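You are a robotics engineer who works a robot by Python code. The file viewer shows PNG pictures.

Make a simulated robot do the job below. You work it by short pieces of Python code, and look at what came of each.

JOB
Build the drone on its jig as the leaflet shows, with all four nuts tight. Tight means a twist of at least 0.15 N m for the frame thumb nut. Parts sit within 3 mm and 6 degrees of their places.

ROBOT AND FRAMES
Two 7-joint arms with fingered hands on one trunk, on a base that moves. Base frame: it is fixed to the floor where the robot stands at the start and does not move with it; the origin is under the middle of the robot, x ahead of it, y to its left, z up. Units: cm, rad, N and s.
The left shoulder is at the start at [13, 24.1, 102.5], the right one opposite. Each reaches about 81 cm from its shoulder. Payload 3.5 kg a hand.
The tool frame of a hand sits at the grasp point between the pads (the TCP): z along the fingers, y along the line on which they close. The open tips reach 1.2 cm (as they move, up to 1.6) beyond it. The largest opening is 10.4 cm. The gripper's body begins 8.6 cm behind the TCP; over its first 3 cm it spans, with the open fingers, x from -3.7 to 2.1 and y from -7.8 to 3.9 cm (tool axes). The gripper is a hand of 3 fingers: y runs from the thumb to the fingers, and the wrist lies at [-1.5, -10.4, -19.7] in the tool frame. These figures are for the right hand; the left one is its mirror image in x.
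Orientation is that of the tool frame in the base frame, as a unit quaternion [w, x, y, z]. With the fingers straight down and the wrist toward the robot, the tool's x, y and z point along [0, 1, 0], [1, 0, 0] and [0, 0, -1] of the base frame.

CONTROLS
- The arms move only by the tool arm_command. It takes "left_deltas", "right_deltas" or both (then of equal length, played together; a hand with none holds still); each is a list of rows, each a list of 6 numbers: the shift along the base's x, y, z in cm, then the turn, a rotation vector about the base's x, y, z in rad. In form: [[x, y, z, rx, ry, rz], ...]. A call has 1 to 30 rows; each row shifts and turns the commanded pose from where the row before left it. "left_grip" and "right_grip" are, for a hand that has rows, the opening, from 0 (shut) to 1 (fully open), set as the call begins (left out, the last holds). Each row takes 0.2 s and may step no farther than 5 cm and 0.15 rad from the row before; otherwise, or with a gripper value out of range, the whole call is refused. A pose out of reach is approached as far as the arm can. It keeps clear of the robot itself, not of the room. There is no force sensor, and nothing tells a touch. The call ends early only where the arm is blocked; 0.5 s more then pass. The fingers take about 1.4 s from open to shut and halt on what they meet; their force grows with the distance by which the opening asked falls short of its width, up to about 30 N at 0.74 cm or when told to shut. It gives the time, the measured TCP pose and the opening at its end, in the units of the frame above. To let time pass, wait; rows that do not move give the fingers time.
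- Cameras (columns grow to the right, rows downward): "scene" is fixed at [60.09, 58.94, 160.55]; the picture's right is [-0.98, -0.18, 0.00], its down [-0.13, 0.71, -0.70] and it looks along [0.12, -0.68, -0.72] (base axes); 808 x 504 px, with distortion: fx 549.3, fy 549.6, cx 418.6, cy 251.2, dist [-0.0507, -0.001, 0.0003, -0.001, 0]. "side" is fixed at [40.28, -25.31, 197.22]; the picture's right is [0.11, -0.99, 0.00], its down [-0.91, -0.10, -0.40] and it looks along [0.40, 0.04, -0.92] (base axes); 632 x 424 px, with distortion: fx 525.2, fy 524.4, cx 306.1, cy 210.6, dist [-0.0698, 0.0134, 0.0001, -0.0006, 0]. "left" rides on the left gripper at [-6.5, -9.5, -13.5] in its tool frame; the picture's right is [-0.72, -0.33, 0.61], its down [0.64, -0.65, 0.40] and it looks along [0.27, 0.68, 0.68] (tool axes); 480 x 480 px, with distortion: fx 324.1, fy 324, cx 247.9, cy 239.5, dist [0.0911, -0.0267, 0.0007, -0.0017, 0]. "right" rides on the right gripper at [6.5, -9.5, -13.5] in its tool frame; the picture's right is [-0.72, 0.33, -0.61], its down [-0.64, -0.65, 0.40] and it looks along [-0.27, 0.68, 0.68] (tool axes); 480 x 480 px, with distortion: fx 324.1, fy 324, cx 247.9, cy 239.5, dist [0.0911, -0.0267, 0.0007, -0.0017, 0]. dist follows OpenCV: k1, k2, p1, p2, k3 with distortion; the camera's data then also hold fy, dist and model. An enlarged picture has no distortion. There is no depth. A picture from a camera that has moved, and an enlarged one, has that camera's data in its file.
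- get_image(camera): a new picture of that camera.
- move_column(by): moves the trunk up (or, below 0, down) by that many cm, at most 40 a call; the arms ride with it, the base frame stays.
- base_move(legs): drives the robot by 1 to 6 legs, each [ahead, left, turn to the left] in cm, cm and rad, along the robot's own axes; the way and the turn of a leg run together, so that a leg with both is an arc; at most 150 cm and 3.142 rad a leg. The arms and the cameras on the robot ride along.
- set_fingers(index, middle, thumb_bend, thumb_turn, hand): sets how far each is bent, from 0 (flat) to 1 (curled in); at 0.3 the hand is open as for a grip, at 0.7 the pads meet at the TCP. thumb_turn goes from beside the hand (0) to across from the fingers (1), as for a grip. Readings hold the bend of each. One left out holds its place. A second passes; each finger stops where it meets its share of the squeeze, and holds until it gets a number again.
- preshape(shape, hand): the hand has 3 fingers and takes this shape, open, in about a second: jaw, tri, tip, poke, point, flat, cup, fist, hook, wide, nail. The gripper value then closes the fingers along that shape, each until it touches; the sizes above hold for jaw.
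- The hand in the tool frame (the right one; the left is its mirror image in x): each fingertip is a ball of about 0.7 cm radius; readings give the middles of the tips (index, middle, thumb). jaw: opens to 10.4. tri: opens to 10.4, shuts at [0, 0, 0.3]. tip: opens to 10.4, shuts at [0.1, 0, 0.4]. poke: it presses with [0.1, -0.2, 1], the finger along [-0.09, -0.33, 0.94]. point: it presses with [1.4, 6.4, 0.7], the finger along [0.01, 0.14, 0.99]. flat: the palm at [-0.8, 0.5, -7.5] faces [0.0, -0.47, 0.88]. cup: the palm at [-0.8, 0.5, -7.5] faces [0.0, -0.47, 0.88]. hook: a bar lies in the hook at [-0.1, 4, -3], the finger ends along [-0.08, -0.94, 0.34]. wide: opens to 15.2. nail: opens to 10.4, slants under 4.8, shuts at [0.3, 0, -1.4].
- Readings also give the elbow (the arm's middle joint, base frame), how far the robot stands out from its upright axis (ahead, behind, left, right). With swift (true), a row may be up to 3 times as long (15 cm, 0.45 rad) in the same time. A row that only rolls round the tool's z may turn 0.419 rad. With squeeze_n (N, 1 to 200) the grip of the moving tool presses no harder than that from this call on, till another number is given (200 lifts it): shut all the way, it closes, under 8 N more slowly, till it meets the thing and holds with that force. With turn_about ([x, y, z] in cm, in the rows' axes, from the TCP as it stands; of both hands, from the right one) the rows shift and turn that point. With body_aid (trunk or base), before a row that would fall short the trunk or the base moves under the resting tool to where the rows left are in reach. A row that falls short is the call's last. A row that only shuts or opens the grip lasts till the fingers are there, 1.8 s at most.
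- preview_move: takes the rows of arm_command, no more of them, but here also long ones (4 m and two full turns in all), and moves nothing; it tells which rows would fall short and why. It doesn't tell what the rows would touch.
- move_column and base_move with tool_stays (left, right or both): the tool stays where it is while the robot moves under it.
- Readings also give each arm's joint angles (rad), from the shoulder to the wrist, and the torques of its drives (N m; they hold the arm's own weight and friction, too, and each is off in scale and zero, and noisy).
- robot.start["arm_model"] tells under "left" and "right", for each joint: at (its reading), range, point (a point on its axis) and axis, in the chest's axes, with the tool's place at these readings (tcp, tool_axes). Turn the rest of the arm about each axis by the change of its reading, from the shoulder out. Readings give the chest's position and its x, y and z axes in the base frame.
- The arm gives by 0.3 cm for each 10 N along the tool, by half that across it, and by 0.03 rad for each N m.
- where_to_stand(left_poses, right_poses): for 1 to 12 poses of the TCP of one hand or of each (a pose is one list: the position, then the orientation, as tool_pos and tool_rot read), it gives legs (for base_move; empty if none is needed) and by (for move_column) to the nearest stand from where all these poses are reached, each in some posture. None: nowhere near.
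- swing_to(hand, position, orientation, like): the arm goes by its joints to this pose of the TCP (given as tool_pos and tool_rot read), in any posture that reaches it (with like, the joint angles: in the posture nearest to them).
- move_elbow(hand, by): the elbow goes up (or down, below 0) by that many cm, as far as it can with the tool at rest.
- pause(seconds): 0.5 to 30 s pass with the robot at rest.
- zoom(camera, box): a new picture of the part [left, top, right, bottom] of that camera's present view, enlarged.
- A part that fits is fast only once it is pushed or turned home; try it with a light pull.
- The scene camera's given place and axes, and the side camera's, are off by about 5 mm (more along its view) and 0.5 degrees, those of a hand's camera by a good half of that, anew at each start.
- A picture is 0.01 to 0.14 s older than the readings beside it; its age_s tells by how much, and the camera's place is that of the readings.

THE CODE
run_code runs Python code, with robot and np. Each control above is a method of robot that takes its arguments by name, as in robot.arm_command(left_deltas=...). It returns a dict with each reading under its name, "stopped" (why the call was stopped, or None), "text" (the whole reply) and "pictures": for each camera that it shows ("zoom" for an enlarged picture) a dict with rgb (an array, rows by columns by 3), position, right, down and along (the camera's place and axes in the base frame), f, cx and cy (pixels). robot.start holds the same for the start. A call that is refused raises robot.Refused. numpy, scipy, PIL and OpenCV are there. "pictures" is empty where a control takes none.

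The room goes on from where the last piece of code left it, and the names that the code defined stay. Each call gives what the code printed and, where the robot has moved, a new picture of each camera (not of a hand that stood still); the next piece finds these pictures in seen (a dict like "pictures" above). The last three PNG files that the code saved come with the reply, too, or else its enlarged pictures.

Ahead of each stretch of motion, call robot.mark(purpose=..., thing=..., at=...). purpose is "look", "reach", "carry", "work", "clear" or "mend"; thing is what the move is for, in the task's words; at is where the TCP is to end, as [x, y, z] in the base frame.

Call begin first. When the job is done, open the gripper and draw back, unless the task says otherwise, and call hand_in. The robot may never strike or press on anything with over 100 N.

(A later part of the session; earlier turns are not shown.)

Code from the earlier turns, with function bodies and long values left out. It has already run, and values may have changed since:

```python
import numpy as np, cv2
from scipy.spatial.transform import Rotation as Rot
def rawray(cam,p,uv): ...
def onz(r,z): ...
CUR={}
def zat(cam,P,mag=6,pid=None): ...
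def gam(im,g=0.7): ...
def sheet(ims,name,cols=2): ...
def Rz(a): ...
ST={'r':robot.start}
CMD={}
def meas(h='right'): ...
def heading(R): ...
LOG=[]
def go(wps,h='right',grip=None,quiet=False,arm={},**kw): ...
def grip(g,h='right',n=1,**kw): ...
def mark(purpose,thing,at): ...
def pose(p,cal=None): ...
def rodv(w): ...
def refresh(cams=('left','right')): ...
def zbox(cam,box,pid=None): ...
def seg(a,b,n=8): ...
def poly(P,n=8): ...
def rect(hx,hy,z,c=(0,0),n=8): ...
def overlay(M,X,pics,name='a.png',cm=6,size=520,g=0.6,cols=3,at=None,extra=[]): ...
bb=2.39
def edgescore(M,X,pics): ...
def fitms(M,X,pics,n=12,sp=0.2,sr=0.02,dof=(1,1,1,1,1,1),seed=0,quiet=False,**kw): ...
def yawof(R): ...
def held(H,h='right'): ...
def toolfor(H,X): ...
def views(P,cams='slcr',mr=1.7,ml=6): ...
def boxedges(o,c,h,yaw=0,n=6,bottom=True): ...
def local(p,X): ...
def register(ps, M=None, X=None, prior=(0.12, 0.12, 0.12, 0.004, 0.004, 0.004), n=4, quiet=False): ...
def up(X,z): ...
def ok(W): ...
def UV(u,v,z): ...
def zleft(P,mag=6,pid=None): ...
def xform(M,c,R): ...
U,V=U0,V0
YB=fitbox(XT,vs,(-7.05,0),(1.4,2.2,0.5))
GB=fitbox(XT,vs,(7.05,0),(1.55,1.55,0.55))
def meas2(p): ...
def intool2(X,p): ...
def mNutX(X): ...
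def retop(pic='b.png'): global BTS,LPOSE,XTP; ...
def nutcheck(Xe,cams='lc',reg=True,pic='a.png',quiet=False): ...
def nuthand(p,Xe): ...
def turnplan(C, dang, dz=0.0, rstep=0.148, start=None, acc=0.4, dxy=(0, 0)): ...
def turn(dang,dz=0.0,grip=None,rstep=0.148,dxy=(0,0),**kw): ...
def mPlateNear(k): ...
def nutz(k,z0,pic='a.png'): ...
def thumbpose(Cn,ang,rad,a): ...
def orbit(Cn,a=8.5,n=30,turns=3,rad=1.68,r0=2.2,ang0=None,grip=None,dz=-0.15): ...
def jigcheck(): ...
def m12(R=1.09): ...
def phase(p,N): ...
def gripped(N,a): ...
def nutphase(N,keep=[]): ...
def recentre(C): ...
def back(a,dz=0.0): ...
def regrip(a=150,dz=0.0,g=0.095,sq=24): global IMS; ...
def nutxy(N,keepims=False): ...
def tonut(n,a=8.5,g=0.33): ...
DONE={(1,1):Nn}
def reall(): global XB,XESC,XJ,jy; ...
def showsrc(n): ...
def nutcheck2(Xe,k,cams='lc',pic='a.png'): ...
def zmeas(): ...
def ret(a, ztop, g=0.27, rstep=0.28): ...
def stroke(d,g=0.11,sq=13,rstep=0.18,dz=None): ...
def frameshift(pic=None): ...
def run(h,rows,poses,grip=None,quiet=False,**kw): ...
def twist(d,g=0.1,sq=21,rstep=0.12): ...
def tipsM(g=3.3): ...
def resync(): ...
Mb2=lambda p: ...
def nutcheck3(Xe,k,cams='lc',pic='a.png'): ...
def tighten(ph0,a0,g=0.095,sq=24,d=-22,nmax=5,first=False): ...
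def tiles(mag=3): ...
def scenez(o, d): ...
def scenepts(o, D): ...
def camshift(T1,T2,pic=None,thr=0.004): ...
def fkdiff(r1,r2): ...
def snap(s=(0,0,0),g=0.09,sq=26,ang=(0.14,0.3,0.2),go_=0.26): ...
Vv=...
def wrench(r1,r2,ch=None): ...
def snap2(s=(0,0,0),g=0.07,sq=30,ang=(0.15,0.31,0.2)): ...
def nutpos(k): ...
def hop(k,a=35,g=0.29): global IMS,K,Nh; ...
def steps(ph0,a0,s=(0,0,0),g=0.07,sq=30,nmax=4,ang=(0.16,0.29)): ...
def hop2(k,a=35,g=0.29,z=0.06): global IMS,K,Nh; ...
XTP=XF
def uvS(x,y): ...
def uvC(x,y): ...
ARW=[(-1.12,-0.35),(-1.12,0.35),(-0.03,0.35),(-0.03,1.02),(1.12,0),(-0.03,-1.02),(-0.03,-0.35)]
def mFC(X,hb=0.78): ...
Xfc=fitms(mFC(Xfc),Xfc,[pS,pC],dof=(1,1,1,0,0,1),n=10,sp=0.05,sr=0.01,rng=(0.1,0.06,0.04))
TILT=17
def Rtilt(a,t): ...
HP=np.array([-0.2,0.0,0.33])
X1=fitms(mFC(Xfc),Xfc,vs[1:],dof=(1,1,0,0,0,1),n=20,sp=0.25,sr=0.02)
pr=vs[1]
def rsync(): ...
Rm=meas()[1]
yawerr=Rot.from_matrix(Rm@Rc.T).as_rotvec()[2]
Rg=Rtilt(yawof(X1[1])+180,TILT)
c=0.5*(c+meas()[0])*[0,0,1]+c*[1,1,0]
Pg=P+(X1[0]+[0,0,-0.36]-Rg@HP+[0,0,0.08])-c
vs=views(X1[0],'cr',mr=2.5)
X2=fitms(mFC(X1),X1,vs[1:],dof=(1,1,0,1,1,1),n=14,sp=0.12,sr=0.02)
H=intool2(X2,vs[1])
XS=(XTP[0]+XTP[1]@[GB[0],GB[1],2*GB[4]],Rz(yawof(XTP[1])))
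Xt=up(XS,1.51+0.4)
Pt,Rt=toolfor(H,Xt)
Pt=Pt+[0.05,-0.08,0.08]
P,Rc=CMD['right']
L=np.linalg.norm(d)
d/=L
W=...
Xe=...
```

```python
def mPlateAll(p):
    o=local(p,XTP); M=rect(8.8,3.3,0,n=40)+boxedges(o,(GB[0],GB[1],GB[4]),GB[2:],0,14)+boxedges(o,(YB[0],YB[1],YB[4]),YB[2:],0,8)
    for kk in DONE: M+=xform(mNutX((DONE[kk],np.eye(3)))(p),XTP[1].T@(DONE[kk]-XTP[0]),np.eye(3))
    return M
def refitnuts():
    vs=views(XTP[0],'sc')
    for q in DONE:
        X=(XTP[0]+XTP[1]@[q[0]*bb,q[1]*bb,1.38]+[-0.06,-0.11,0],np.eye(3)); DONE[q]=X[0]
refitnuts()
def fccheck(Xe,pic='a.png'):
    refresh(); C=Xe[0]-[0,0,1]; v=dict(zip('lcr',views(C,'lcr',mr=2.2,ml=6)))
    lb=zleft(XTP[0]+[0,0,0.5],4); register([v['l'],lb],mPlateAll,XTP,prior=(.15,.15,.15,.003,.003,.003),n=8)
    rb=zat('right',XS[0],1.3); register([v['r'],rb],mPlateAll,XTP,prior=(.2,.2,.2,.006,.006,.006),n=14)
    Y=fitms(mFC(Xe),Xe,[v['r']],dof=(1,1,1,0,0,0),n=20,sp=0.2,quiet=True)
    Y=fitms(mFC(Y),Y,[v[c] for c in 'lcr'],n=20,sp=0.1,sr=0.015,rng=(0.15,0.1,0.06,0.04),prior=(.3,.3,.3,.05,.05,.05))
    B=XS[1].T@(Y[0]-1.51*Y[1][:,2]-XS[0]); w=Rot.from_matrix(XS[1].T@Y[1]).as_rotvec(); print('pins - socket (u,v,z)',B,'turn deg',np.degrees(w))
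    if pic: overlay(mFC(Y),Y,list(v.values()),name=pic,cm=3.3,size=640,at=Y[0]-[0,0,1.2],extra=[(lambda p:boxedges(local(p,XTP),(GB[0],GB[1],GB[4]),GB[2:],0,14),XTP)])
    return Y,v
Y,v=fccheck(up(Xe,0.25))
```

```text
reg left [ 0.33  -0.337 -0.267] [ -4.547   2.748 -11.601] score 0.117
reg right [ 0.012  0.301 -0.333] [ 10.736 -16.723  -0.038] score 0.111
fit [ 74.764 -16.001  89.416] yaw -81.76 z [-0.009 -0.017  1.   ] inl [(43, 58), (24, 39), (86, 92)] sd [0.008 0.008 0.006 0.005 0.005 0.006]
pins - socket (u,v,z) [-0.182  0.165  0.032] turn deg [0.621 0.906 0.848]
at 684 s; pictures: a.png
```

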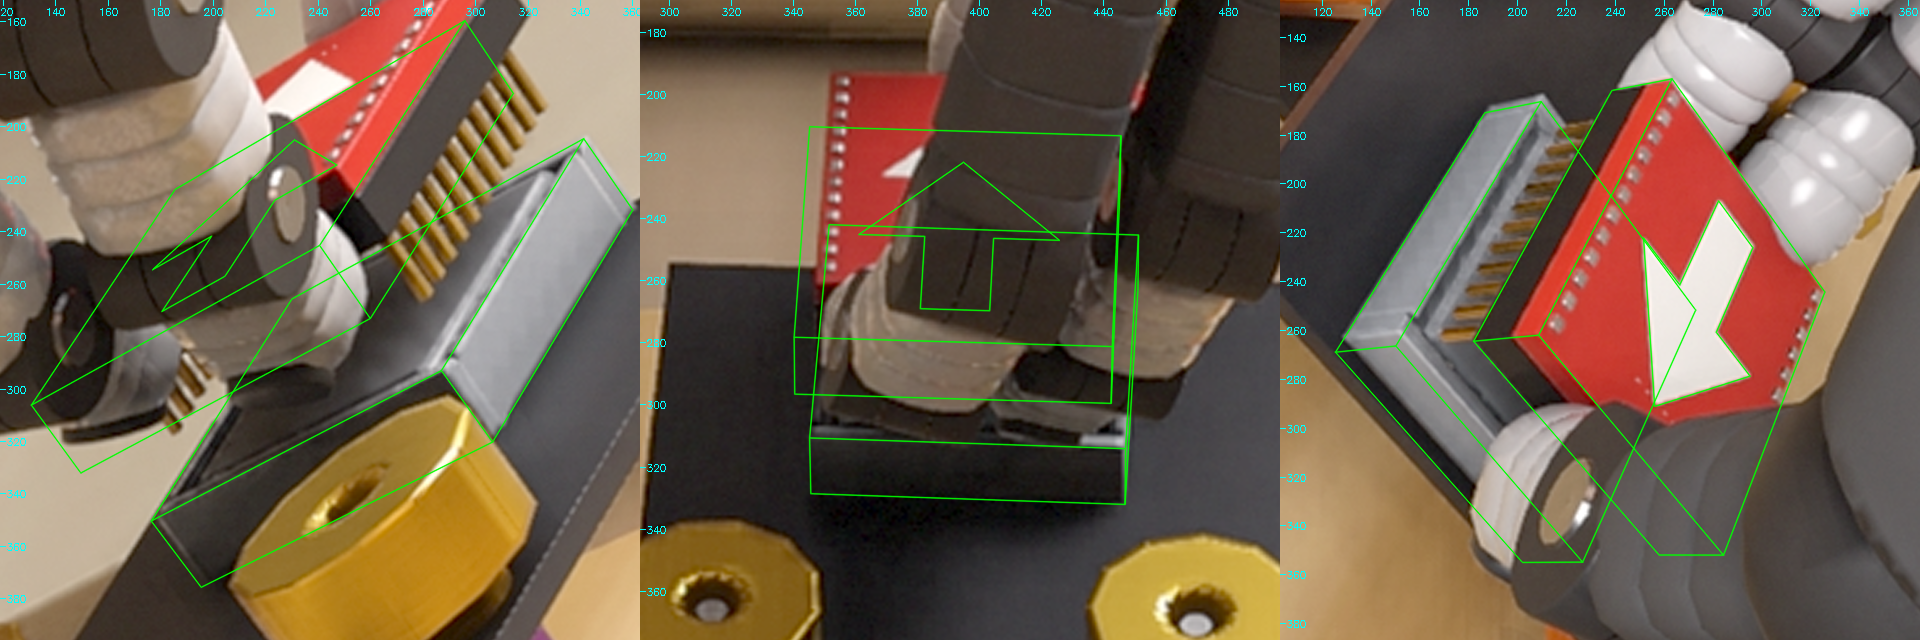

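```python
def mFC(X,hb=0.78):
    def f(p):
        o=local(p,X); M=poly([(x,y,0) for x,y in ARW],5)+boxedges(o,(0,0,-hb/2),(1.6,1.6,hb/2),0,12)
        for s in(1,-1):
            if s*o[1]>1.6: M+=[seg((-1.6,s*1.6,-0.3),(1.6,s*1.6,-0.3),12)]
        return M
    return f
def fcfit(v,Xe):
    o=pose(v['r'])[0]; best=None
    Y0=fitms(mFC(Xe),Xe,[v['r']],n=20,sp=0.15,sr=0.01,quiet=True,prior=(.3,.3,.3,.03,.03,.03)); dd=(Y0[0]-o)/np.linalg.norm(Y0[0]-o)
    for t in np.arange(-1.2,0.8,0.2):
        X=(Y0[0]+t*dd,Y0[1]); Y=fitms(mFC(X),X,[v[c] for c in 'lc'],n=5,sp=0.08,sr=0.005,quiet=True,rng=(0.12,0.08,0.05),prior=(.2,.2,.2,.01,.01,.01)); s=edgescore(mFC(Y),Y,[v['l'],v['c']])
        if best is None or s>best[0]: best=(s,Y)
    print('right only',Y0[0],'best',best[0],best[1][0]); return best[1],Y0
Y,Y0=fcfit(v,Y)
def fcrep(Y,v,pic='a.png'):
    B=XS[1].T@(Y[0]-1.51*Y[1][:,2]-XS[0]); w=Rot.from_matrix(XS[1].T@Y[1]).as_rotvec(); print('pins - socket (u,v,z)',B,'turn deg',np.degrees(w))
    pins=[seg((x,s*1.3,-0.78),(x,s*1.3,-1.51)) for x in(-1.37,1.37) for s in(1,-1)]
    if pic: overlay(mFC(Y),Y,list(v.values()),name=pic,cm=3.3,size=640,at=Y[0]-[0,0,1.2],extra=[(lambda p:boxedges(local(p,XTP),(GB[0],GB[1],GB[4]),GB[2:],0,14),XTP),(pins,Y)])
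    return B,w
fcrep(Y,v);
```

```text
right only [ 74.76  -15.999  89.412] best 0.08852221 [ 74.411 -16.311  89.878]
pins - socket (u,v,z) [ 0.068 -0.199  0.496] turn deg [1.631 1.349 0.703]
at 684 s; pictures: a.png
```

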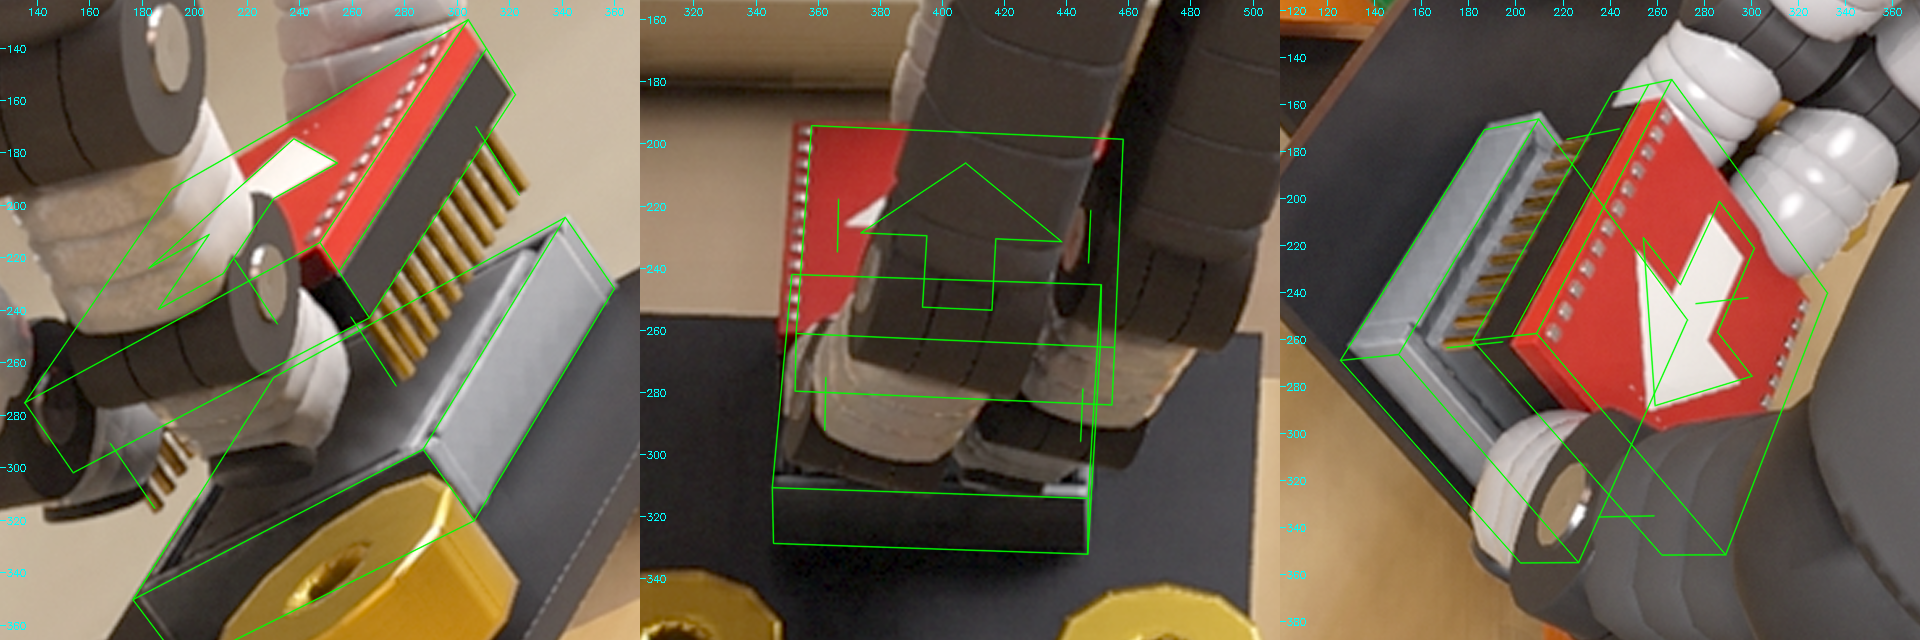

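```python
dl=(Y[0]-pose(v['l'])[0]); dl/=np.linalg.norm(dl); X=(Y[0]+0.22*dl,Y[1])
Y=fitms(mFC(X),X,[v[c] for c in 'lcr'],n=24,sp=0.06,sr=0.01,rng=(0.12,0.08,0.05,0.04),prior=(.2,.2,.2,.03,.03,.03))
B,w=fcrep(Y,v)
```

```text
fit [ 74.512 -16.437  89.817] yaw -81.81 z [-0.018 -0.017  1.   ] inl [(88, 99), (26, 36), (71, 79)] sd [0.008 0.009 0.006 0.004 0.005 0.006]
pins - socket (u,v,z) [ 0.22  -0.127  0.433] turn deg [1.153 0.82  0.796]
at 684 s; pictures: a.png
```

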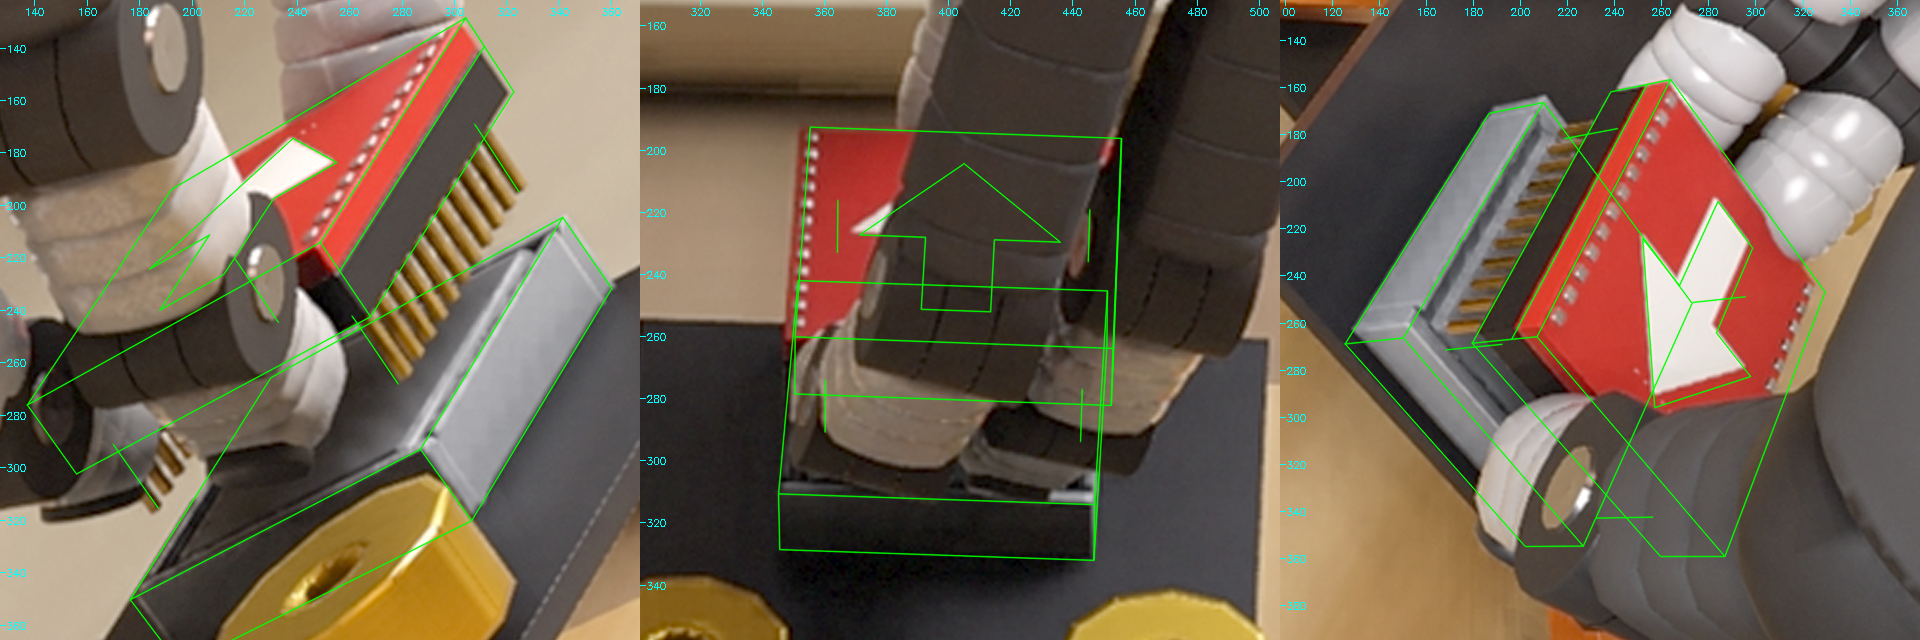

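```python
def mSock(p):
    o=local(p,XTP); return boxedges(o,(GB[0],GB[1],GB[4]),GB[2:],0,20)
def mRight(p):
    o=local(p,XTP); return mSock(p)+[seg((8.8,-3.3,0),(8.8,3.3,0),20),seg((8.8,-3.3,0),(-8.8,-3.3,0),50)]+boxedges(o,(YB[0],YB[1],YB[4]),YB[2:],0,8)+[m for kk in((1,-1),(-1,-1)) for m in xform(mNutX((DONE[kk],np.eye(3)))(p),XTP[1].T@(DONE[kk]-XTP[0]),np.eye(3))]
r1=zat('right',Y[0]-[0,0,1],2.2); rb=zat('right',XTP[0]+XTP[1]@[2,0,0],1.6)
im0=overlay(mRight,XTP,[rb],name=None,cm=9,size=900,at=XTP[0]+XTP[1]@[3,0,0])[0]
register([r1,rb],mRight,XTP,prior=(.2,.2,.2,.004,.004,.004),n=20)
im1=overlay(mRight,XTP,[rb],name=None,cm=9,size=900,at=XTP[0]+XTP[1]@[3,0,0])[0]; sheet([im0,im1],'b.png')
Yr=fitms(mFC(Y),Y,[r1],n=24,sp=0.15,sr=0.01,prior=(.4,.4,.4,.03,.03,.03))
Yl=fitms(mFC(Y),(Y[0]+0.12*dl,Y[1]),[v['l'],v['c']],n=24,sp=0.06,sr=0.005,rng=(0.08,0.05,0.04),prior=(.2,.2,.2,.02,.02,.02))
v['r']=r1; fcrep(Yr,v,None); fcrep(Yl,v);
```

```text
reg right [-0.074 -0.066 -0.11 ] [  3.11  -11.69   -5.872] score 0.133
fit [ 74.617 -16.384  89.707] yaw -82.07 z [ 0.005 -0.009  1.   ] inl [(100, 102)] sd [0.051 0.066 0.066 0.01  0.01  0.008]
fit [ 74.645 -16.53   89.77 ] yaw -81.70 z [-0.01  -0.021  1.   ] inl [(82, 98), (46, 57)] sd [0.011 0.019 0.009 0.005 0.005 0.007]
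pins - socket (u,v,z) [ 0.188 -0.053  0.324] turn deg [-0.227  0.564  0.547]
pins - socket (u,v,z) [ 0.321 -0.019  0.387] turn deg [0.734 1.138 0.911]
at 684 s; pictures: b.png, a.png
```

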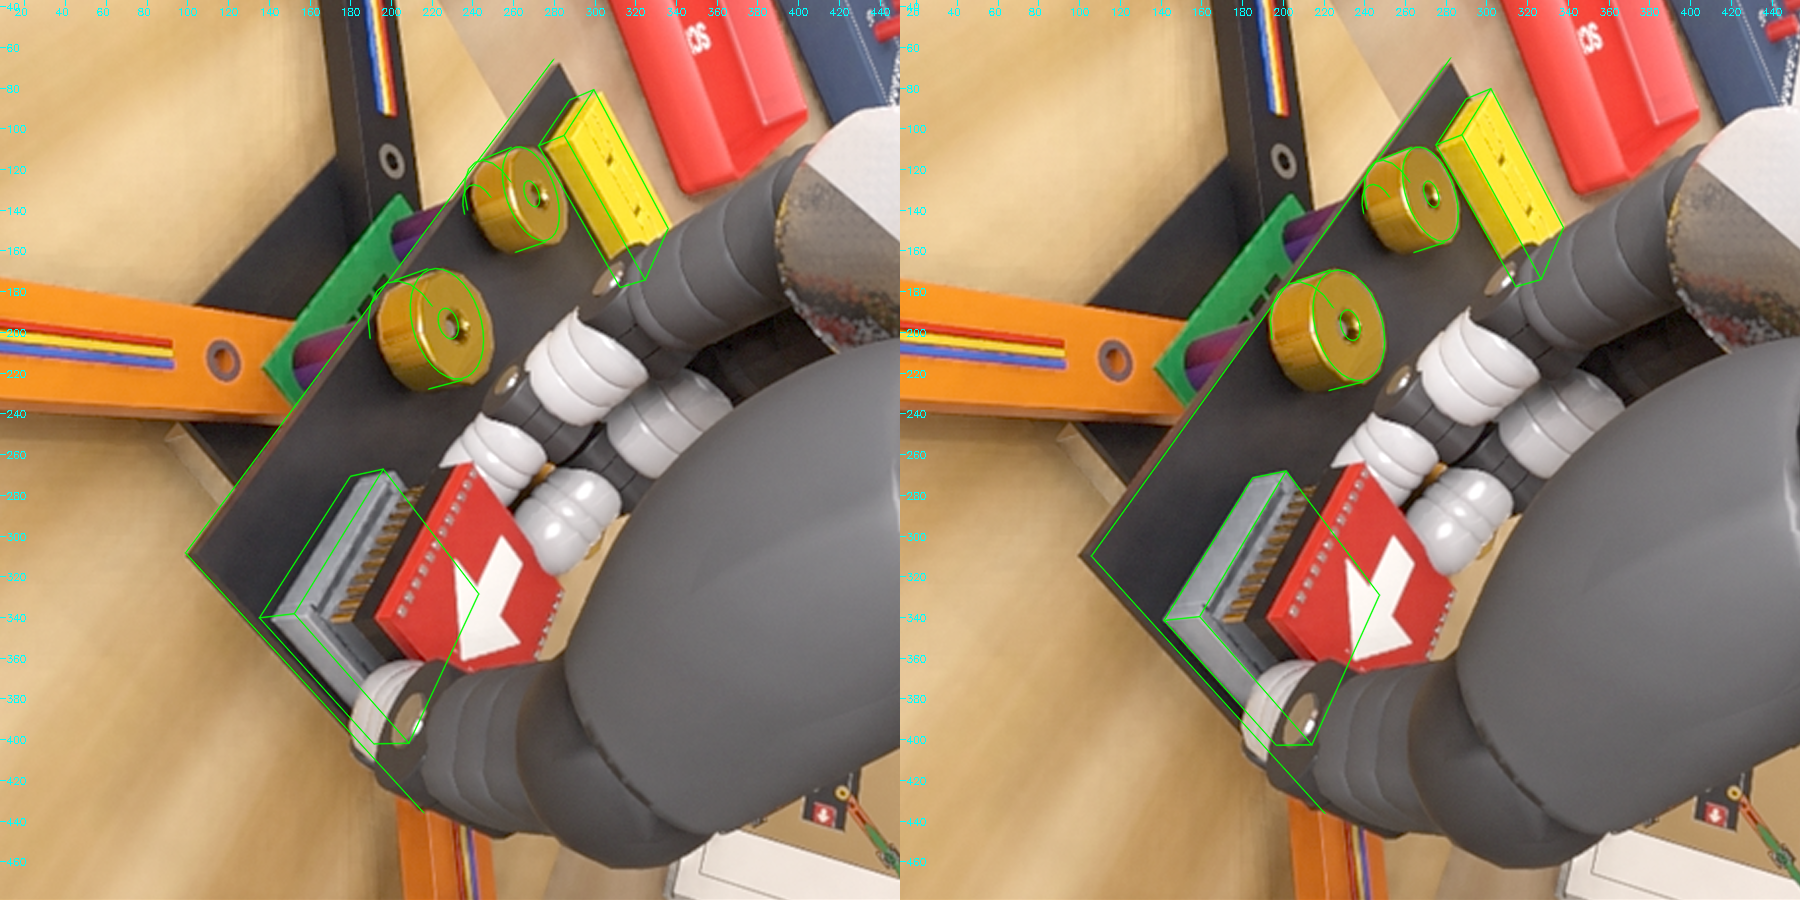

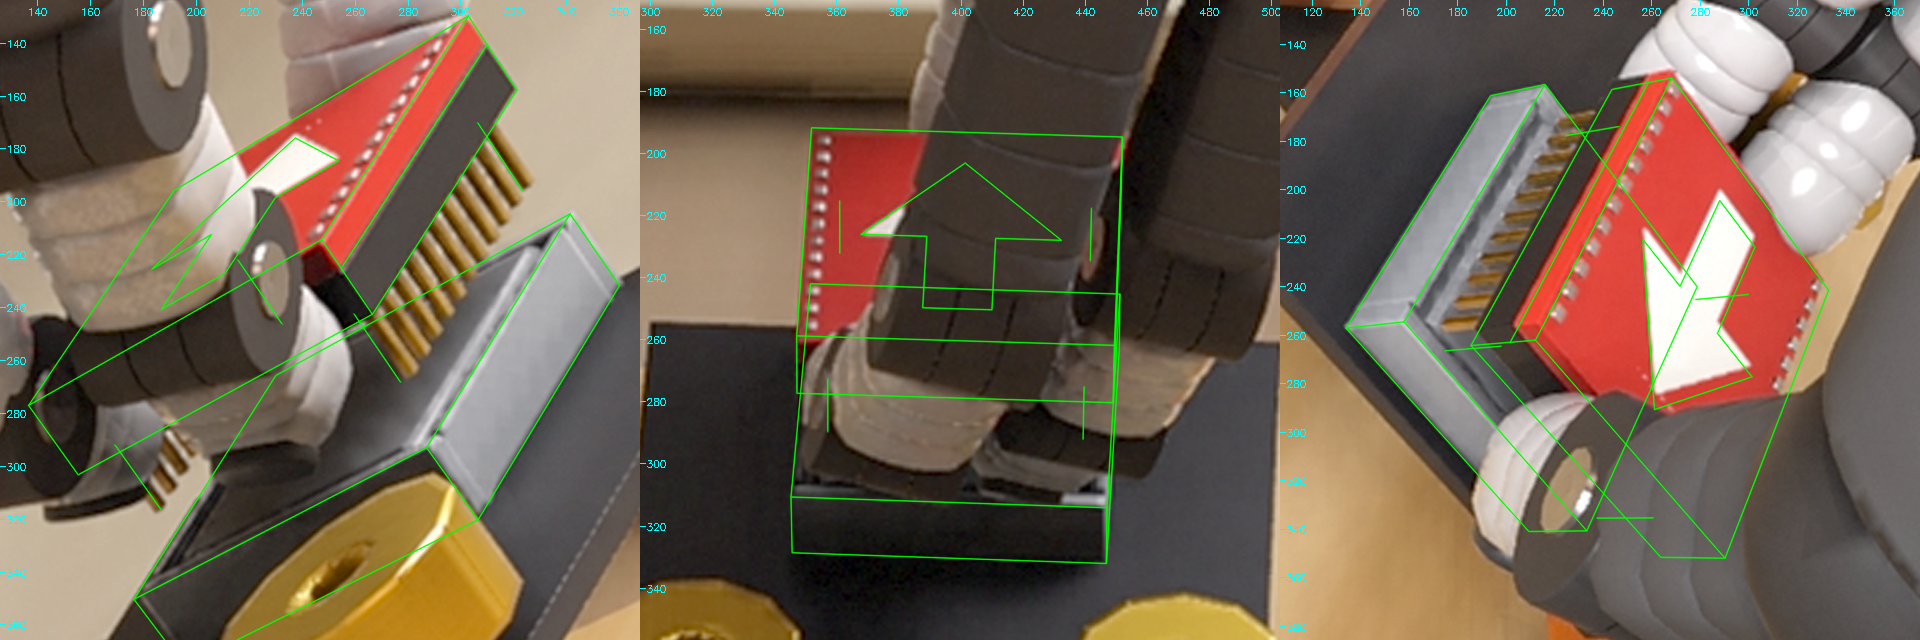

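```python
Y=fitms(mFC(Yl),(0.5*(Yl[0]+Yr[0]),Yl[1]),[v[c] for c in 'lcr'],n=16,sp=0.04,sr=0.005,rng=(0.08,0.05,0.04),prior=(.2,.2,.2,.02,.02,.02)); fcrep(Y,v,None)
def moveobj(Y,Xg,k=1.0):
    P,Rc=CMD['right']; D=rodv(k*Rot.from_matrix(Xg[1]@Y[1].T).as_rotvec()); return P+(Xg[0]-Y[0]),D@Rc
def fccheck(Xe,pic='a.png'):
    refresh(); C=Xe[0]-[0,0,1]; v=dict(zip('lcr',views(C,'lcr',mr=2.2,ml=6)))
    lb=zleft(XTP[0]+[0,0,0.5],4); register([v['l'],lb],mPlateAll,XTP,prior=(.15,.15,.15,.003,.003,.003),n=8,quiet=True)
    rb=zat('right',XTP[0]+XTP[1]@[2,0,0],1.6); register([v['r'],rb],mRight,XTP,prior=(.2,.2,.2,.004,.004,.004),n=24)
    Y=fitms(mFC(Xe),Xe,[v[c] for c in 'lcr'],n=24,sp=0.08,sr=0.008,rng=(0.12,0.08,0.05,0.04),prior=(.2,.2,.2,.03,.03,.03))
    B,w=fcrep(Y,v,pic); return Y,v,B
Xg=up(XS,1.51+0.12)
go([moveobj(Y,Xg,0.8)],step=1)
Y,v,B=fccheck(Xg)
```

```text
fit [ 74.591 -16.435  89.763] yaw -82.35 z [-0.007 -0.002  1.   ] inl [(75, 88), (37, 50), (96, 102)] sd [0.007 0.008 0.006 0.004 0.004 0.006]
pins - socket (u,v,z) [ 0.249 -0.069  0.379] turn deg [0.385 0.05  0.26 ]
t 684.0 right [ 74.   -16.11  89.44] a 98.7 z [ 0.285  0.059 -0.957] w 2.92 | meas-cmd [-0.372  0.08  -0.146] [11.954 -1.307  0.086] | elbow [61.03, -53.7, 107.75] q [2.32, 1.211, -1.902, 2.002, 1.794, -0.871, -0.538] 
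reg right [ 0.001  0.07  -0.076] [10.203 -6.707 -0.126] score 0.125
fit [ 74.534 -16.207  89.596] yaw -82.50 z [ 0.002 -0.012  1.   ] inl [(82, 95), (24, 40), (82, 95)] sd [0.008 0.008 0.006 0.004 0.005 0.005]
pins - socket (u,v,z) [-0.002 -0.107  0.212] turn deg [-0.028  0.678  0.115]
at 684 s; pictures: scene, right, side, a.png
```

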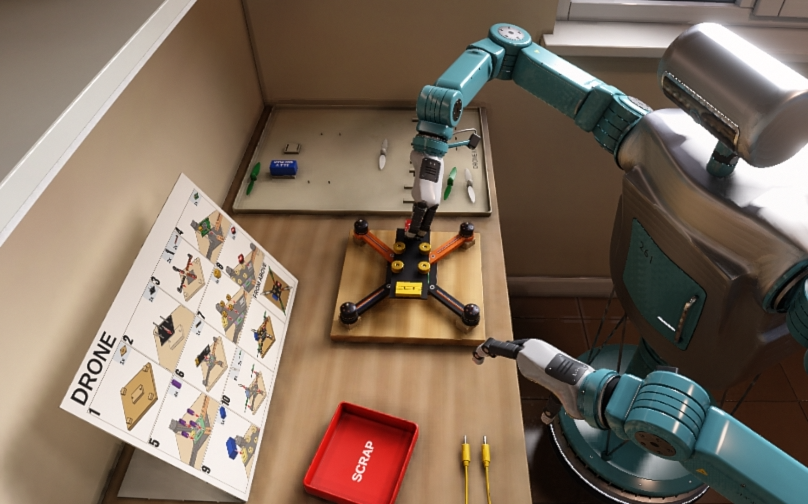

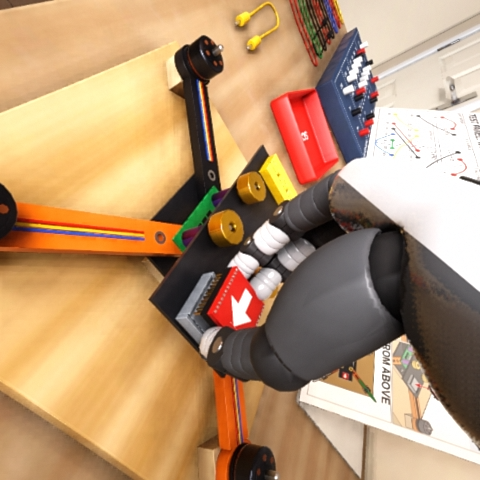

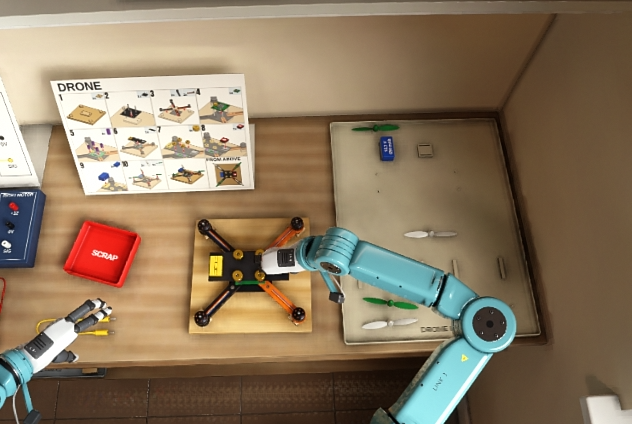

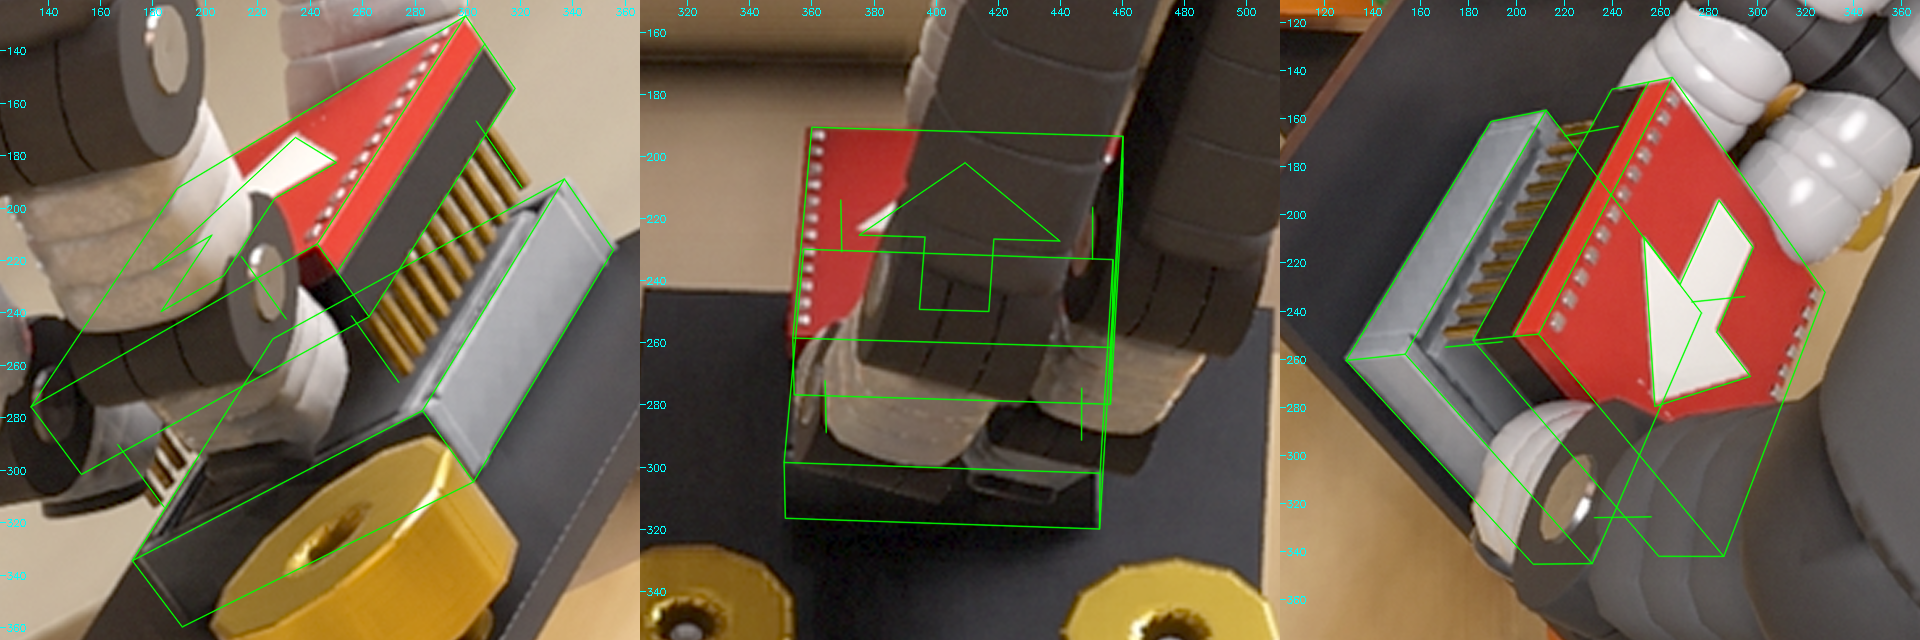

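```python
def lower(d,dz,step=0.25,first=0.05):
    P,Rc=CMD['right']; n=max(1,int(np.ceil(dz/step))); rows=[[float(d[0]),float(d[1]),-first,0,0,0]]+[[0,0,-(dz-first)/n,0,0,0]]*n; poses=[(P,Rc)]
    for r_ in rows: poses.append((poses[-1][0]+r_[:3],Rc))
    return run('right',rows,poses)
mark('work','flight controller',CMD['right'][0]-[0,0,1.0])
t0=ST['r']
lower(XS[1]@[0,0.1,0],0.65)
Y,v,B=fccheck((Y[0]+XS[1]@[0,0.08,-0.6],Y[1])); wrench(LOG[-1],LOG[-2]);
```

```text
t 685.3 right [ 74.12 -16.13  89.04] a 98.8 z [ 0.285  0.059 -0.957] w 2.83 | meas-cmd [-0.351  0.047  0.104] [11.663 -1.334  2.06 ] | elbow [61.49, -53.72, 107.84] q [2.307, 1.213, -1.904, 2.002, 1.785, -0.86, -0.539] 
reg right [ 0.005  0.192 -0.02 ] [9.675 8.091 4.037] score 0.119
fit [ 74.662 -16.155  89.222] yaw -82.26 z [-0.001  0.015  1.   ] inl [(69, 83), (44, 59), (77, 96)] sd [0.007 0.008 0.006 0.004 0.005 0.006]
pins - socket (u,v,z) [ 0.005  0.026 -0.161] turn deg [-0.04  -0.884  0.352]
t 685.3 force on hand (tool) [-0.6 -0.3 -3.2] Tz 0.02 +- 0.09 res [-0.9  1.2  0.5  0.4 -0.1  0.3 -0. ] dtau [-1.74  0.58 -0.95  0.24 -0.05 -0.21  0.01] tips [[0.61, 2.04, 0.41], [-1.09, 2.14, 0.42], [-0.06, -2.25, 0.27]]
at 685 s; pictures: scene, right, side, a.png
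```

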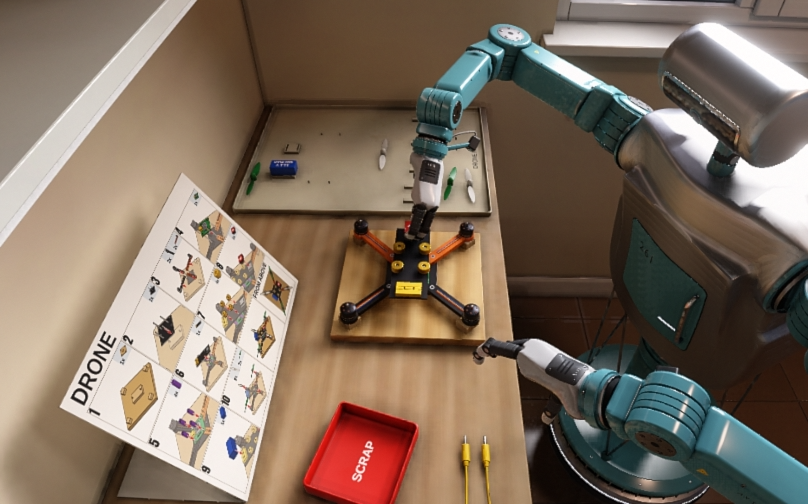

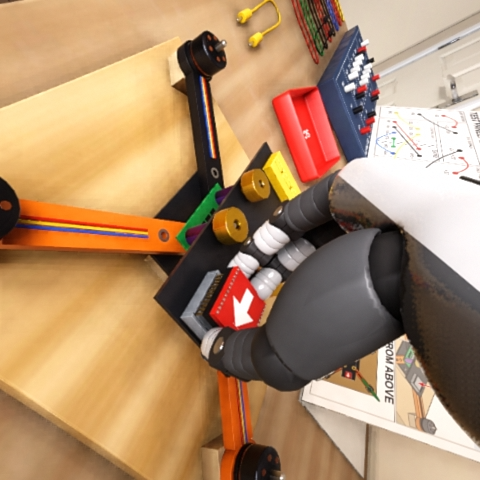

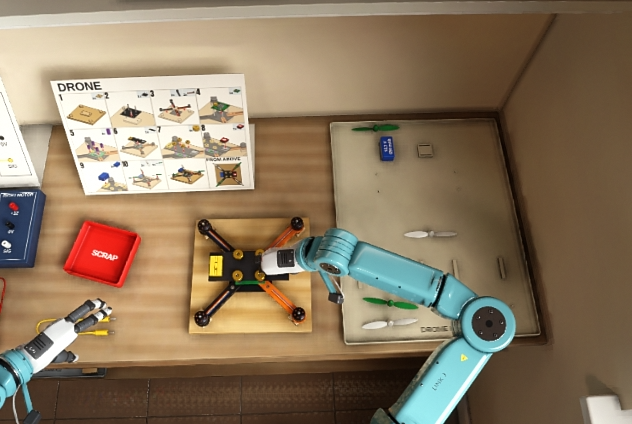

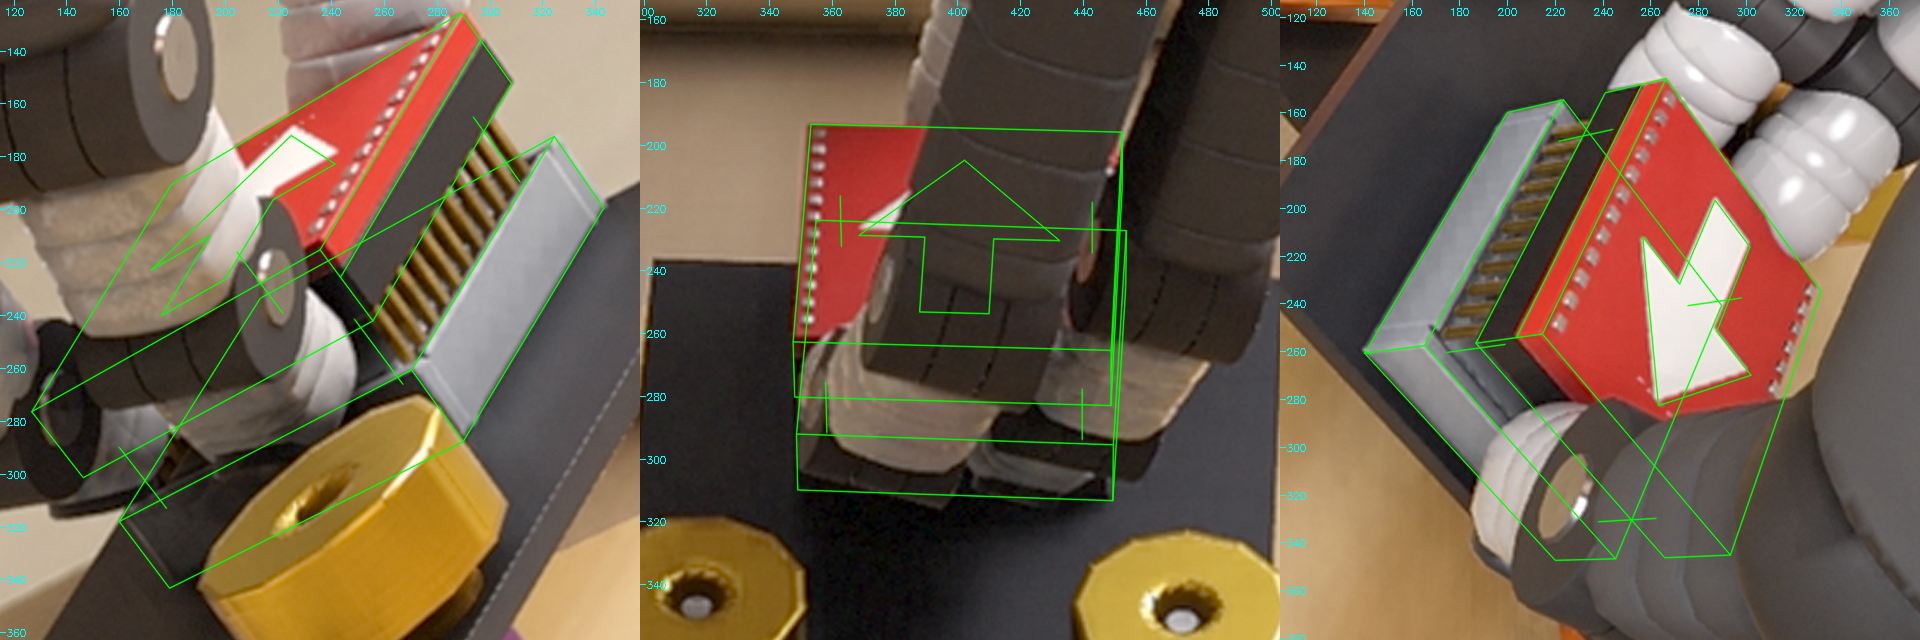

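```python
P,Rc=CMD['right']; rows=[[0]*6,[0,0,-0.2,0,0,0],[0,0,-0.22,0,0,0],[0,0,-0.2,0,0,0]]; poses=[(P,Rc)]
for r_ in rows: poses.append((poses[-1][0]+r_[:3],Rc))
run('right',rows,poses,0.22,squeeze_n=20)
Y,v,B=fccheck((Y[0]+[0,0,-0.4],Y[1])); wrench(LOG[-1],t0);
```

```text
t 686.8 right [ 74.08 -15.87  88.81] a 98.9 z [ 0.287  0.065 -0.956] w 2.26 | meas-cmd [-0.391  0.307  0.494] [17.73  -2.857  2.903] | elbow [61.38, -53.6, 107.48] q [2.297, 1.215, -1.906, 2.007, 1.778, -0.845, -0.536] 
reg right [-0.061  0.066 -0.078] [-2.217 -7.292 -6.468] score 0.122
fit [ 74.641 -16.135  88.679] yaw -82.32 z [-0.023 -0.     1.   ] inl [(50, 62), (44, 48), (46, 52)] sd [0.008 0.01  0.007 0.006 0.006 0.006]
pins - socket (u,v,z) [-0.036  0.043 -0.704] turn deg [ 1.31  -0.167  0.301]
t 686.8 force on hand (tool) [ 0.5  5.3 -6.3] Tz -0.13 +- 0.09 res [-0.6  0.   0.4 -0.6  0.5 -0.1 -0.1] dtau [-2.86  1.79 -2.76 -1.29 -0.75 -1.42 -0.23] tips [[0.53, 1.2, 0.07], [-1.11, 1.35, 0.14], [0.09, 0.06, -0.39]]
at 688 s; pictures: scene, right, side, a.png
```

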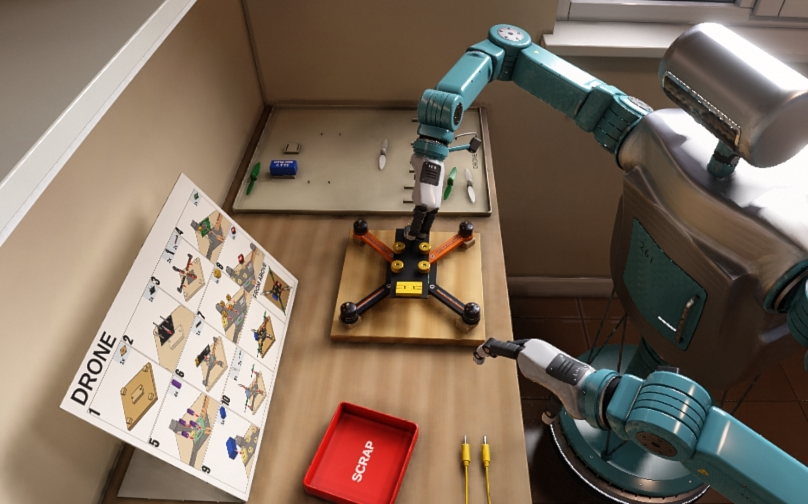

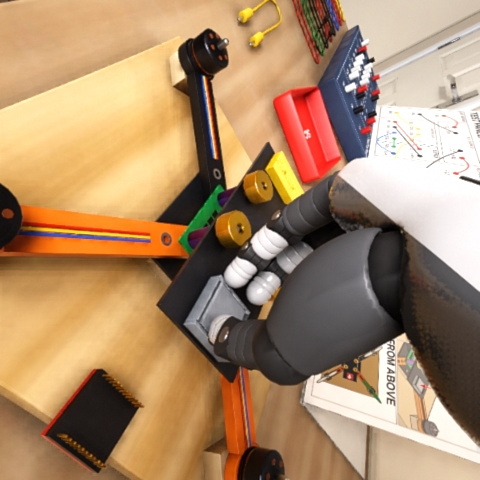

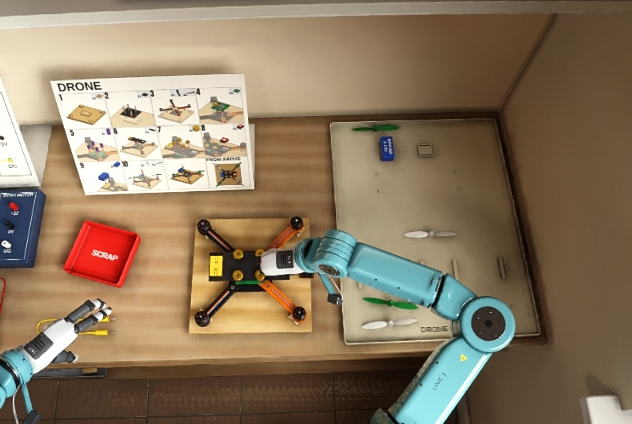

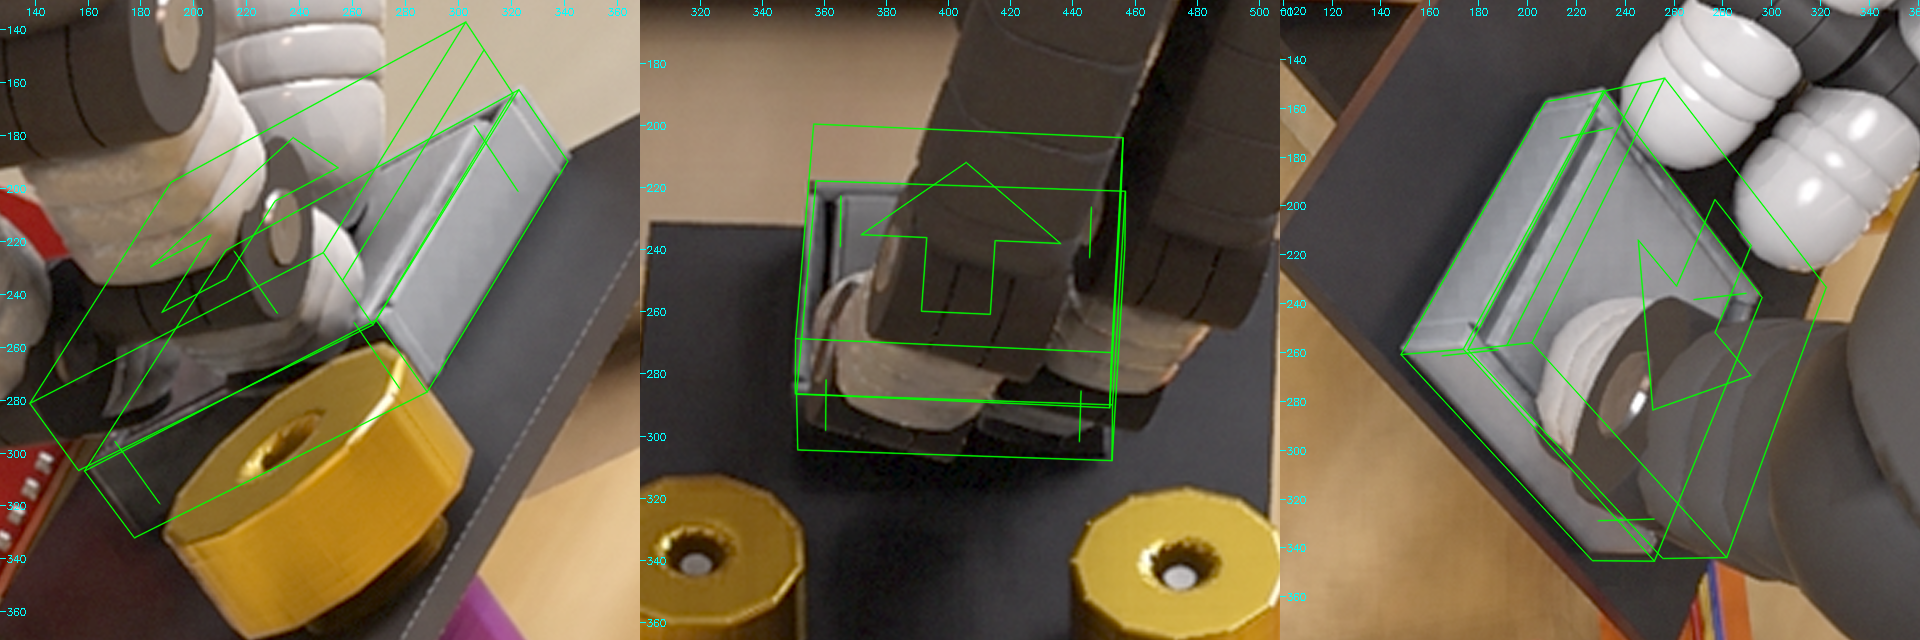

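```python
refresh()
p=zbox('right',[20,340,160,480]); q=zbox('side',[270,240,375,310]); l=zbox('left',[180,150,340,310]); c=zbox('scene',[350,190,485,274])
sheet([cv2.resize(gam(x['rgb'],0.6),None,fx=1.3,fy=1.3) for x in (p,l)],'a.png'); sheet([gam(x['rgb'],0.6) for x in (q,c)],'b.png')
print(onz(rawray('right',CUR['right'],(92,420)),82.5))
```

```text
[ 75.122 -22.271  82.5  ]
at 688 s; pictures: a.png, b.png
```

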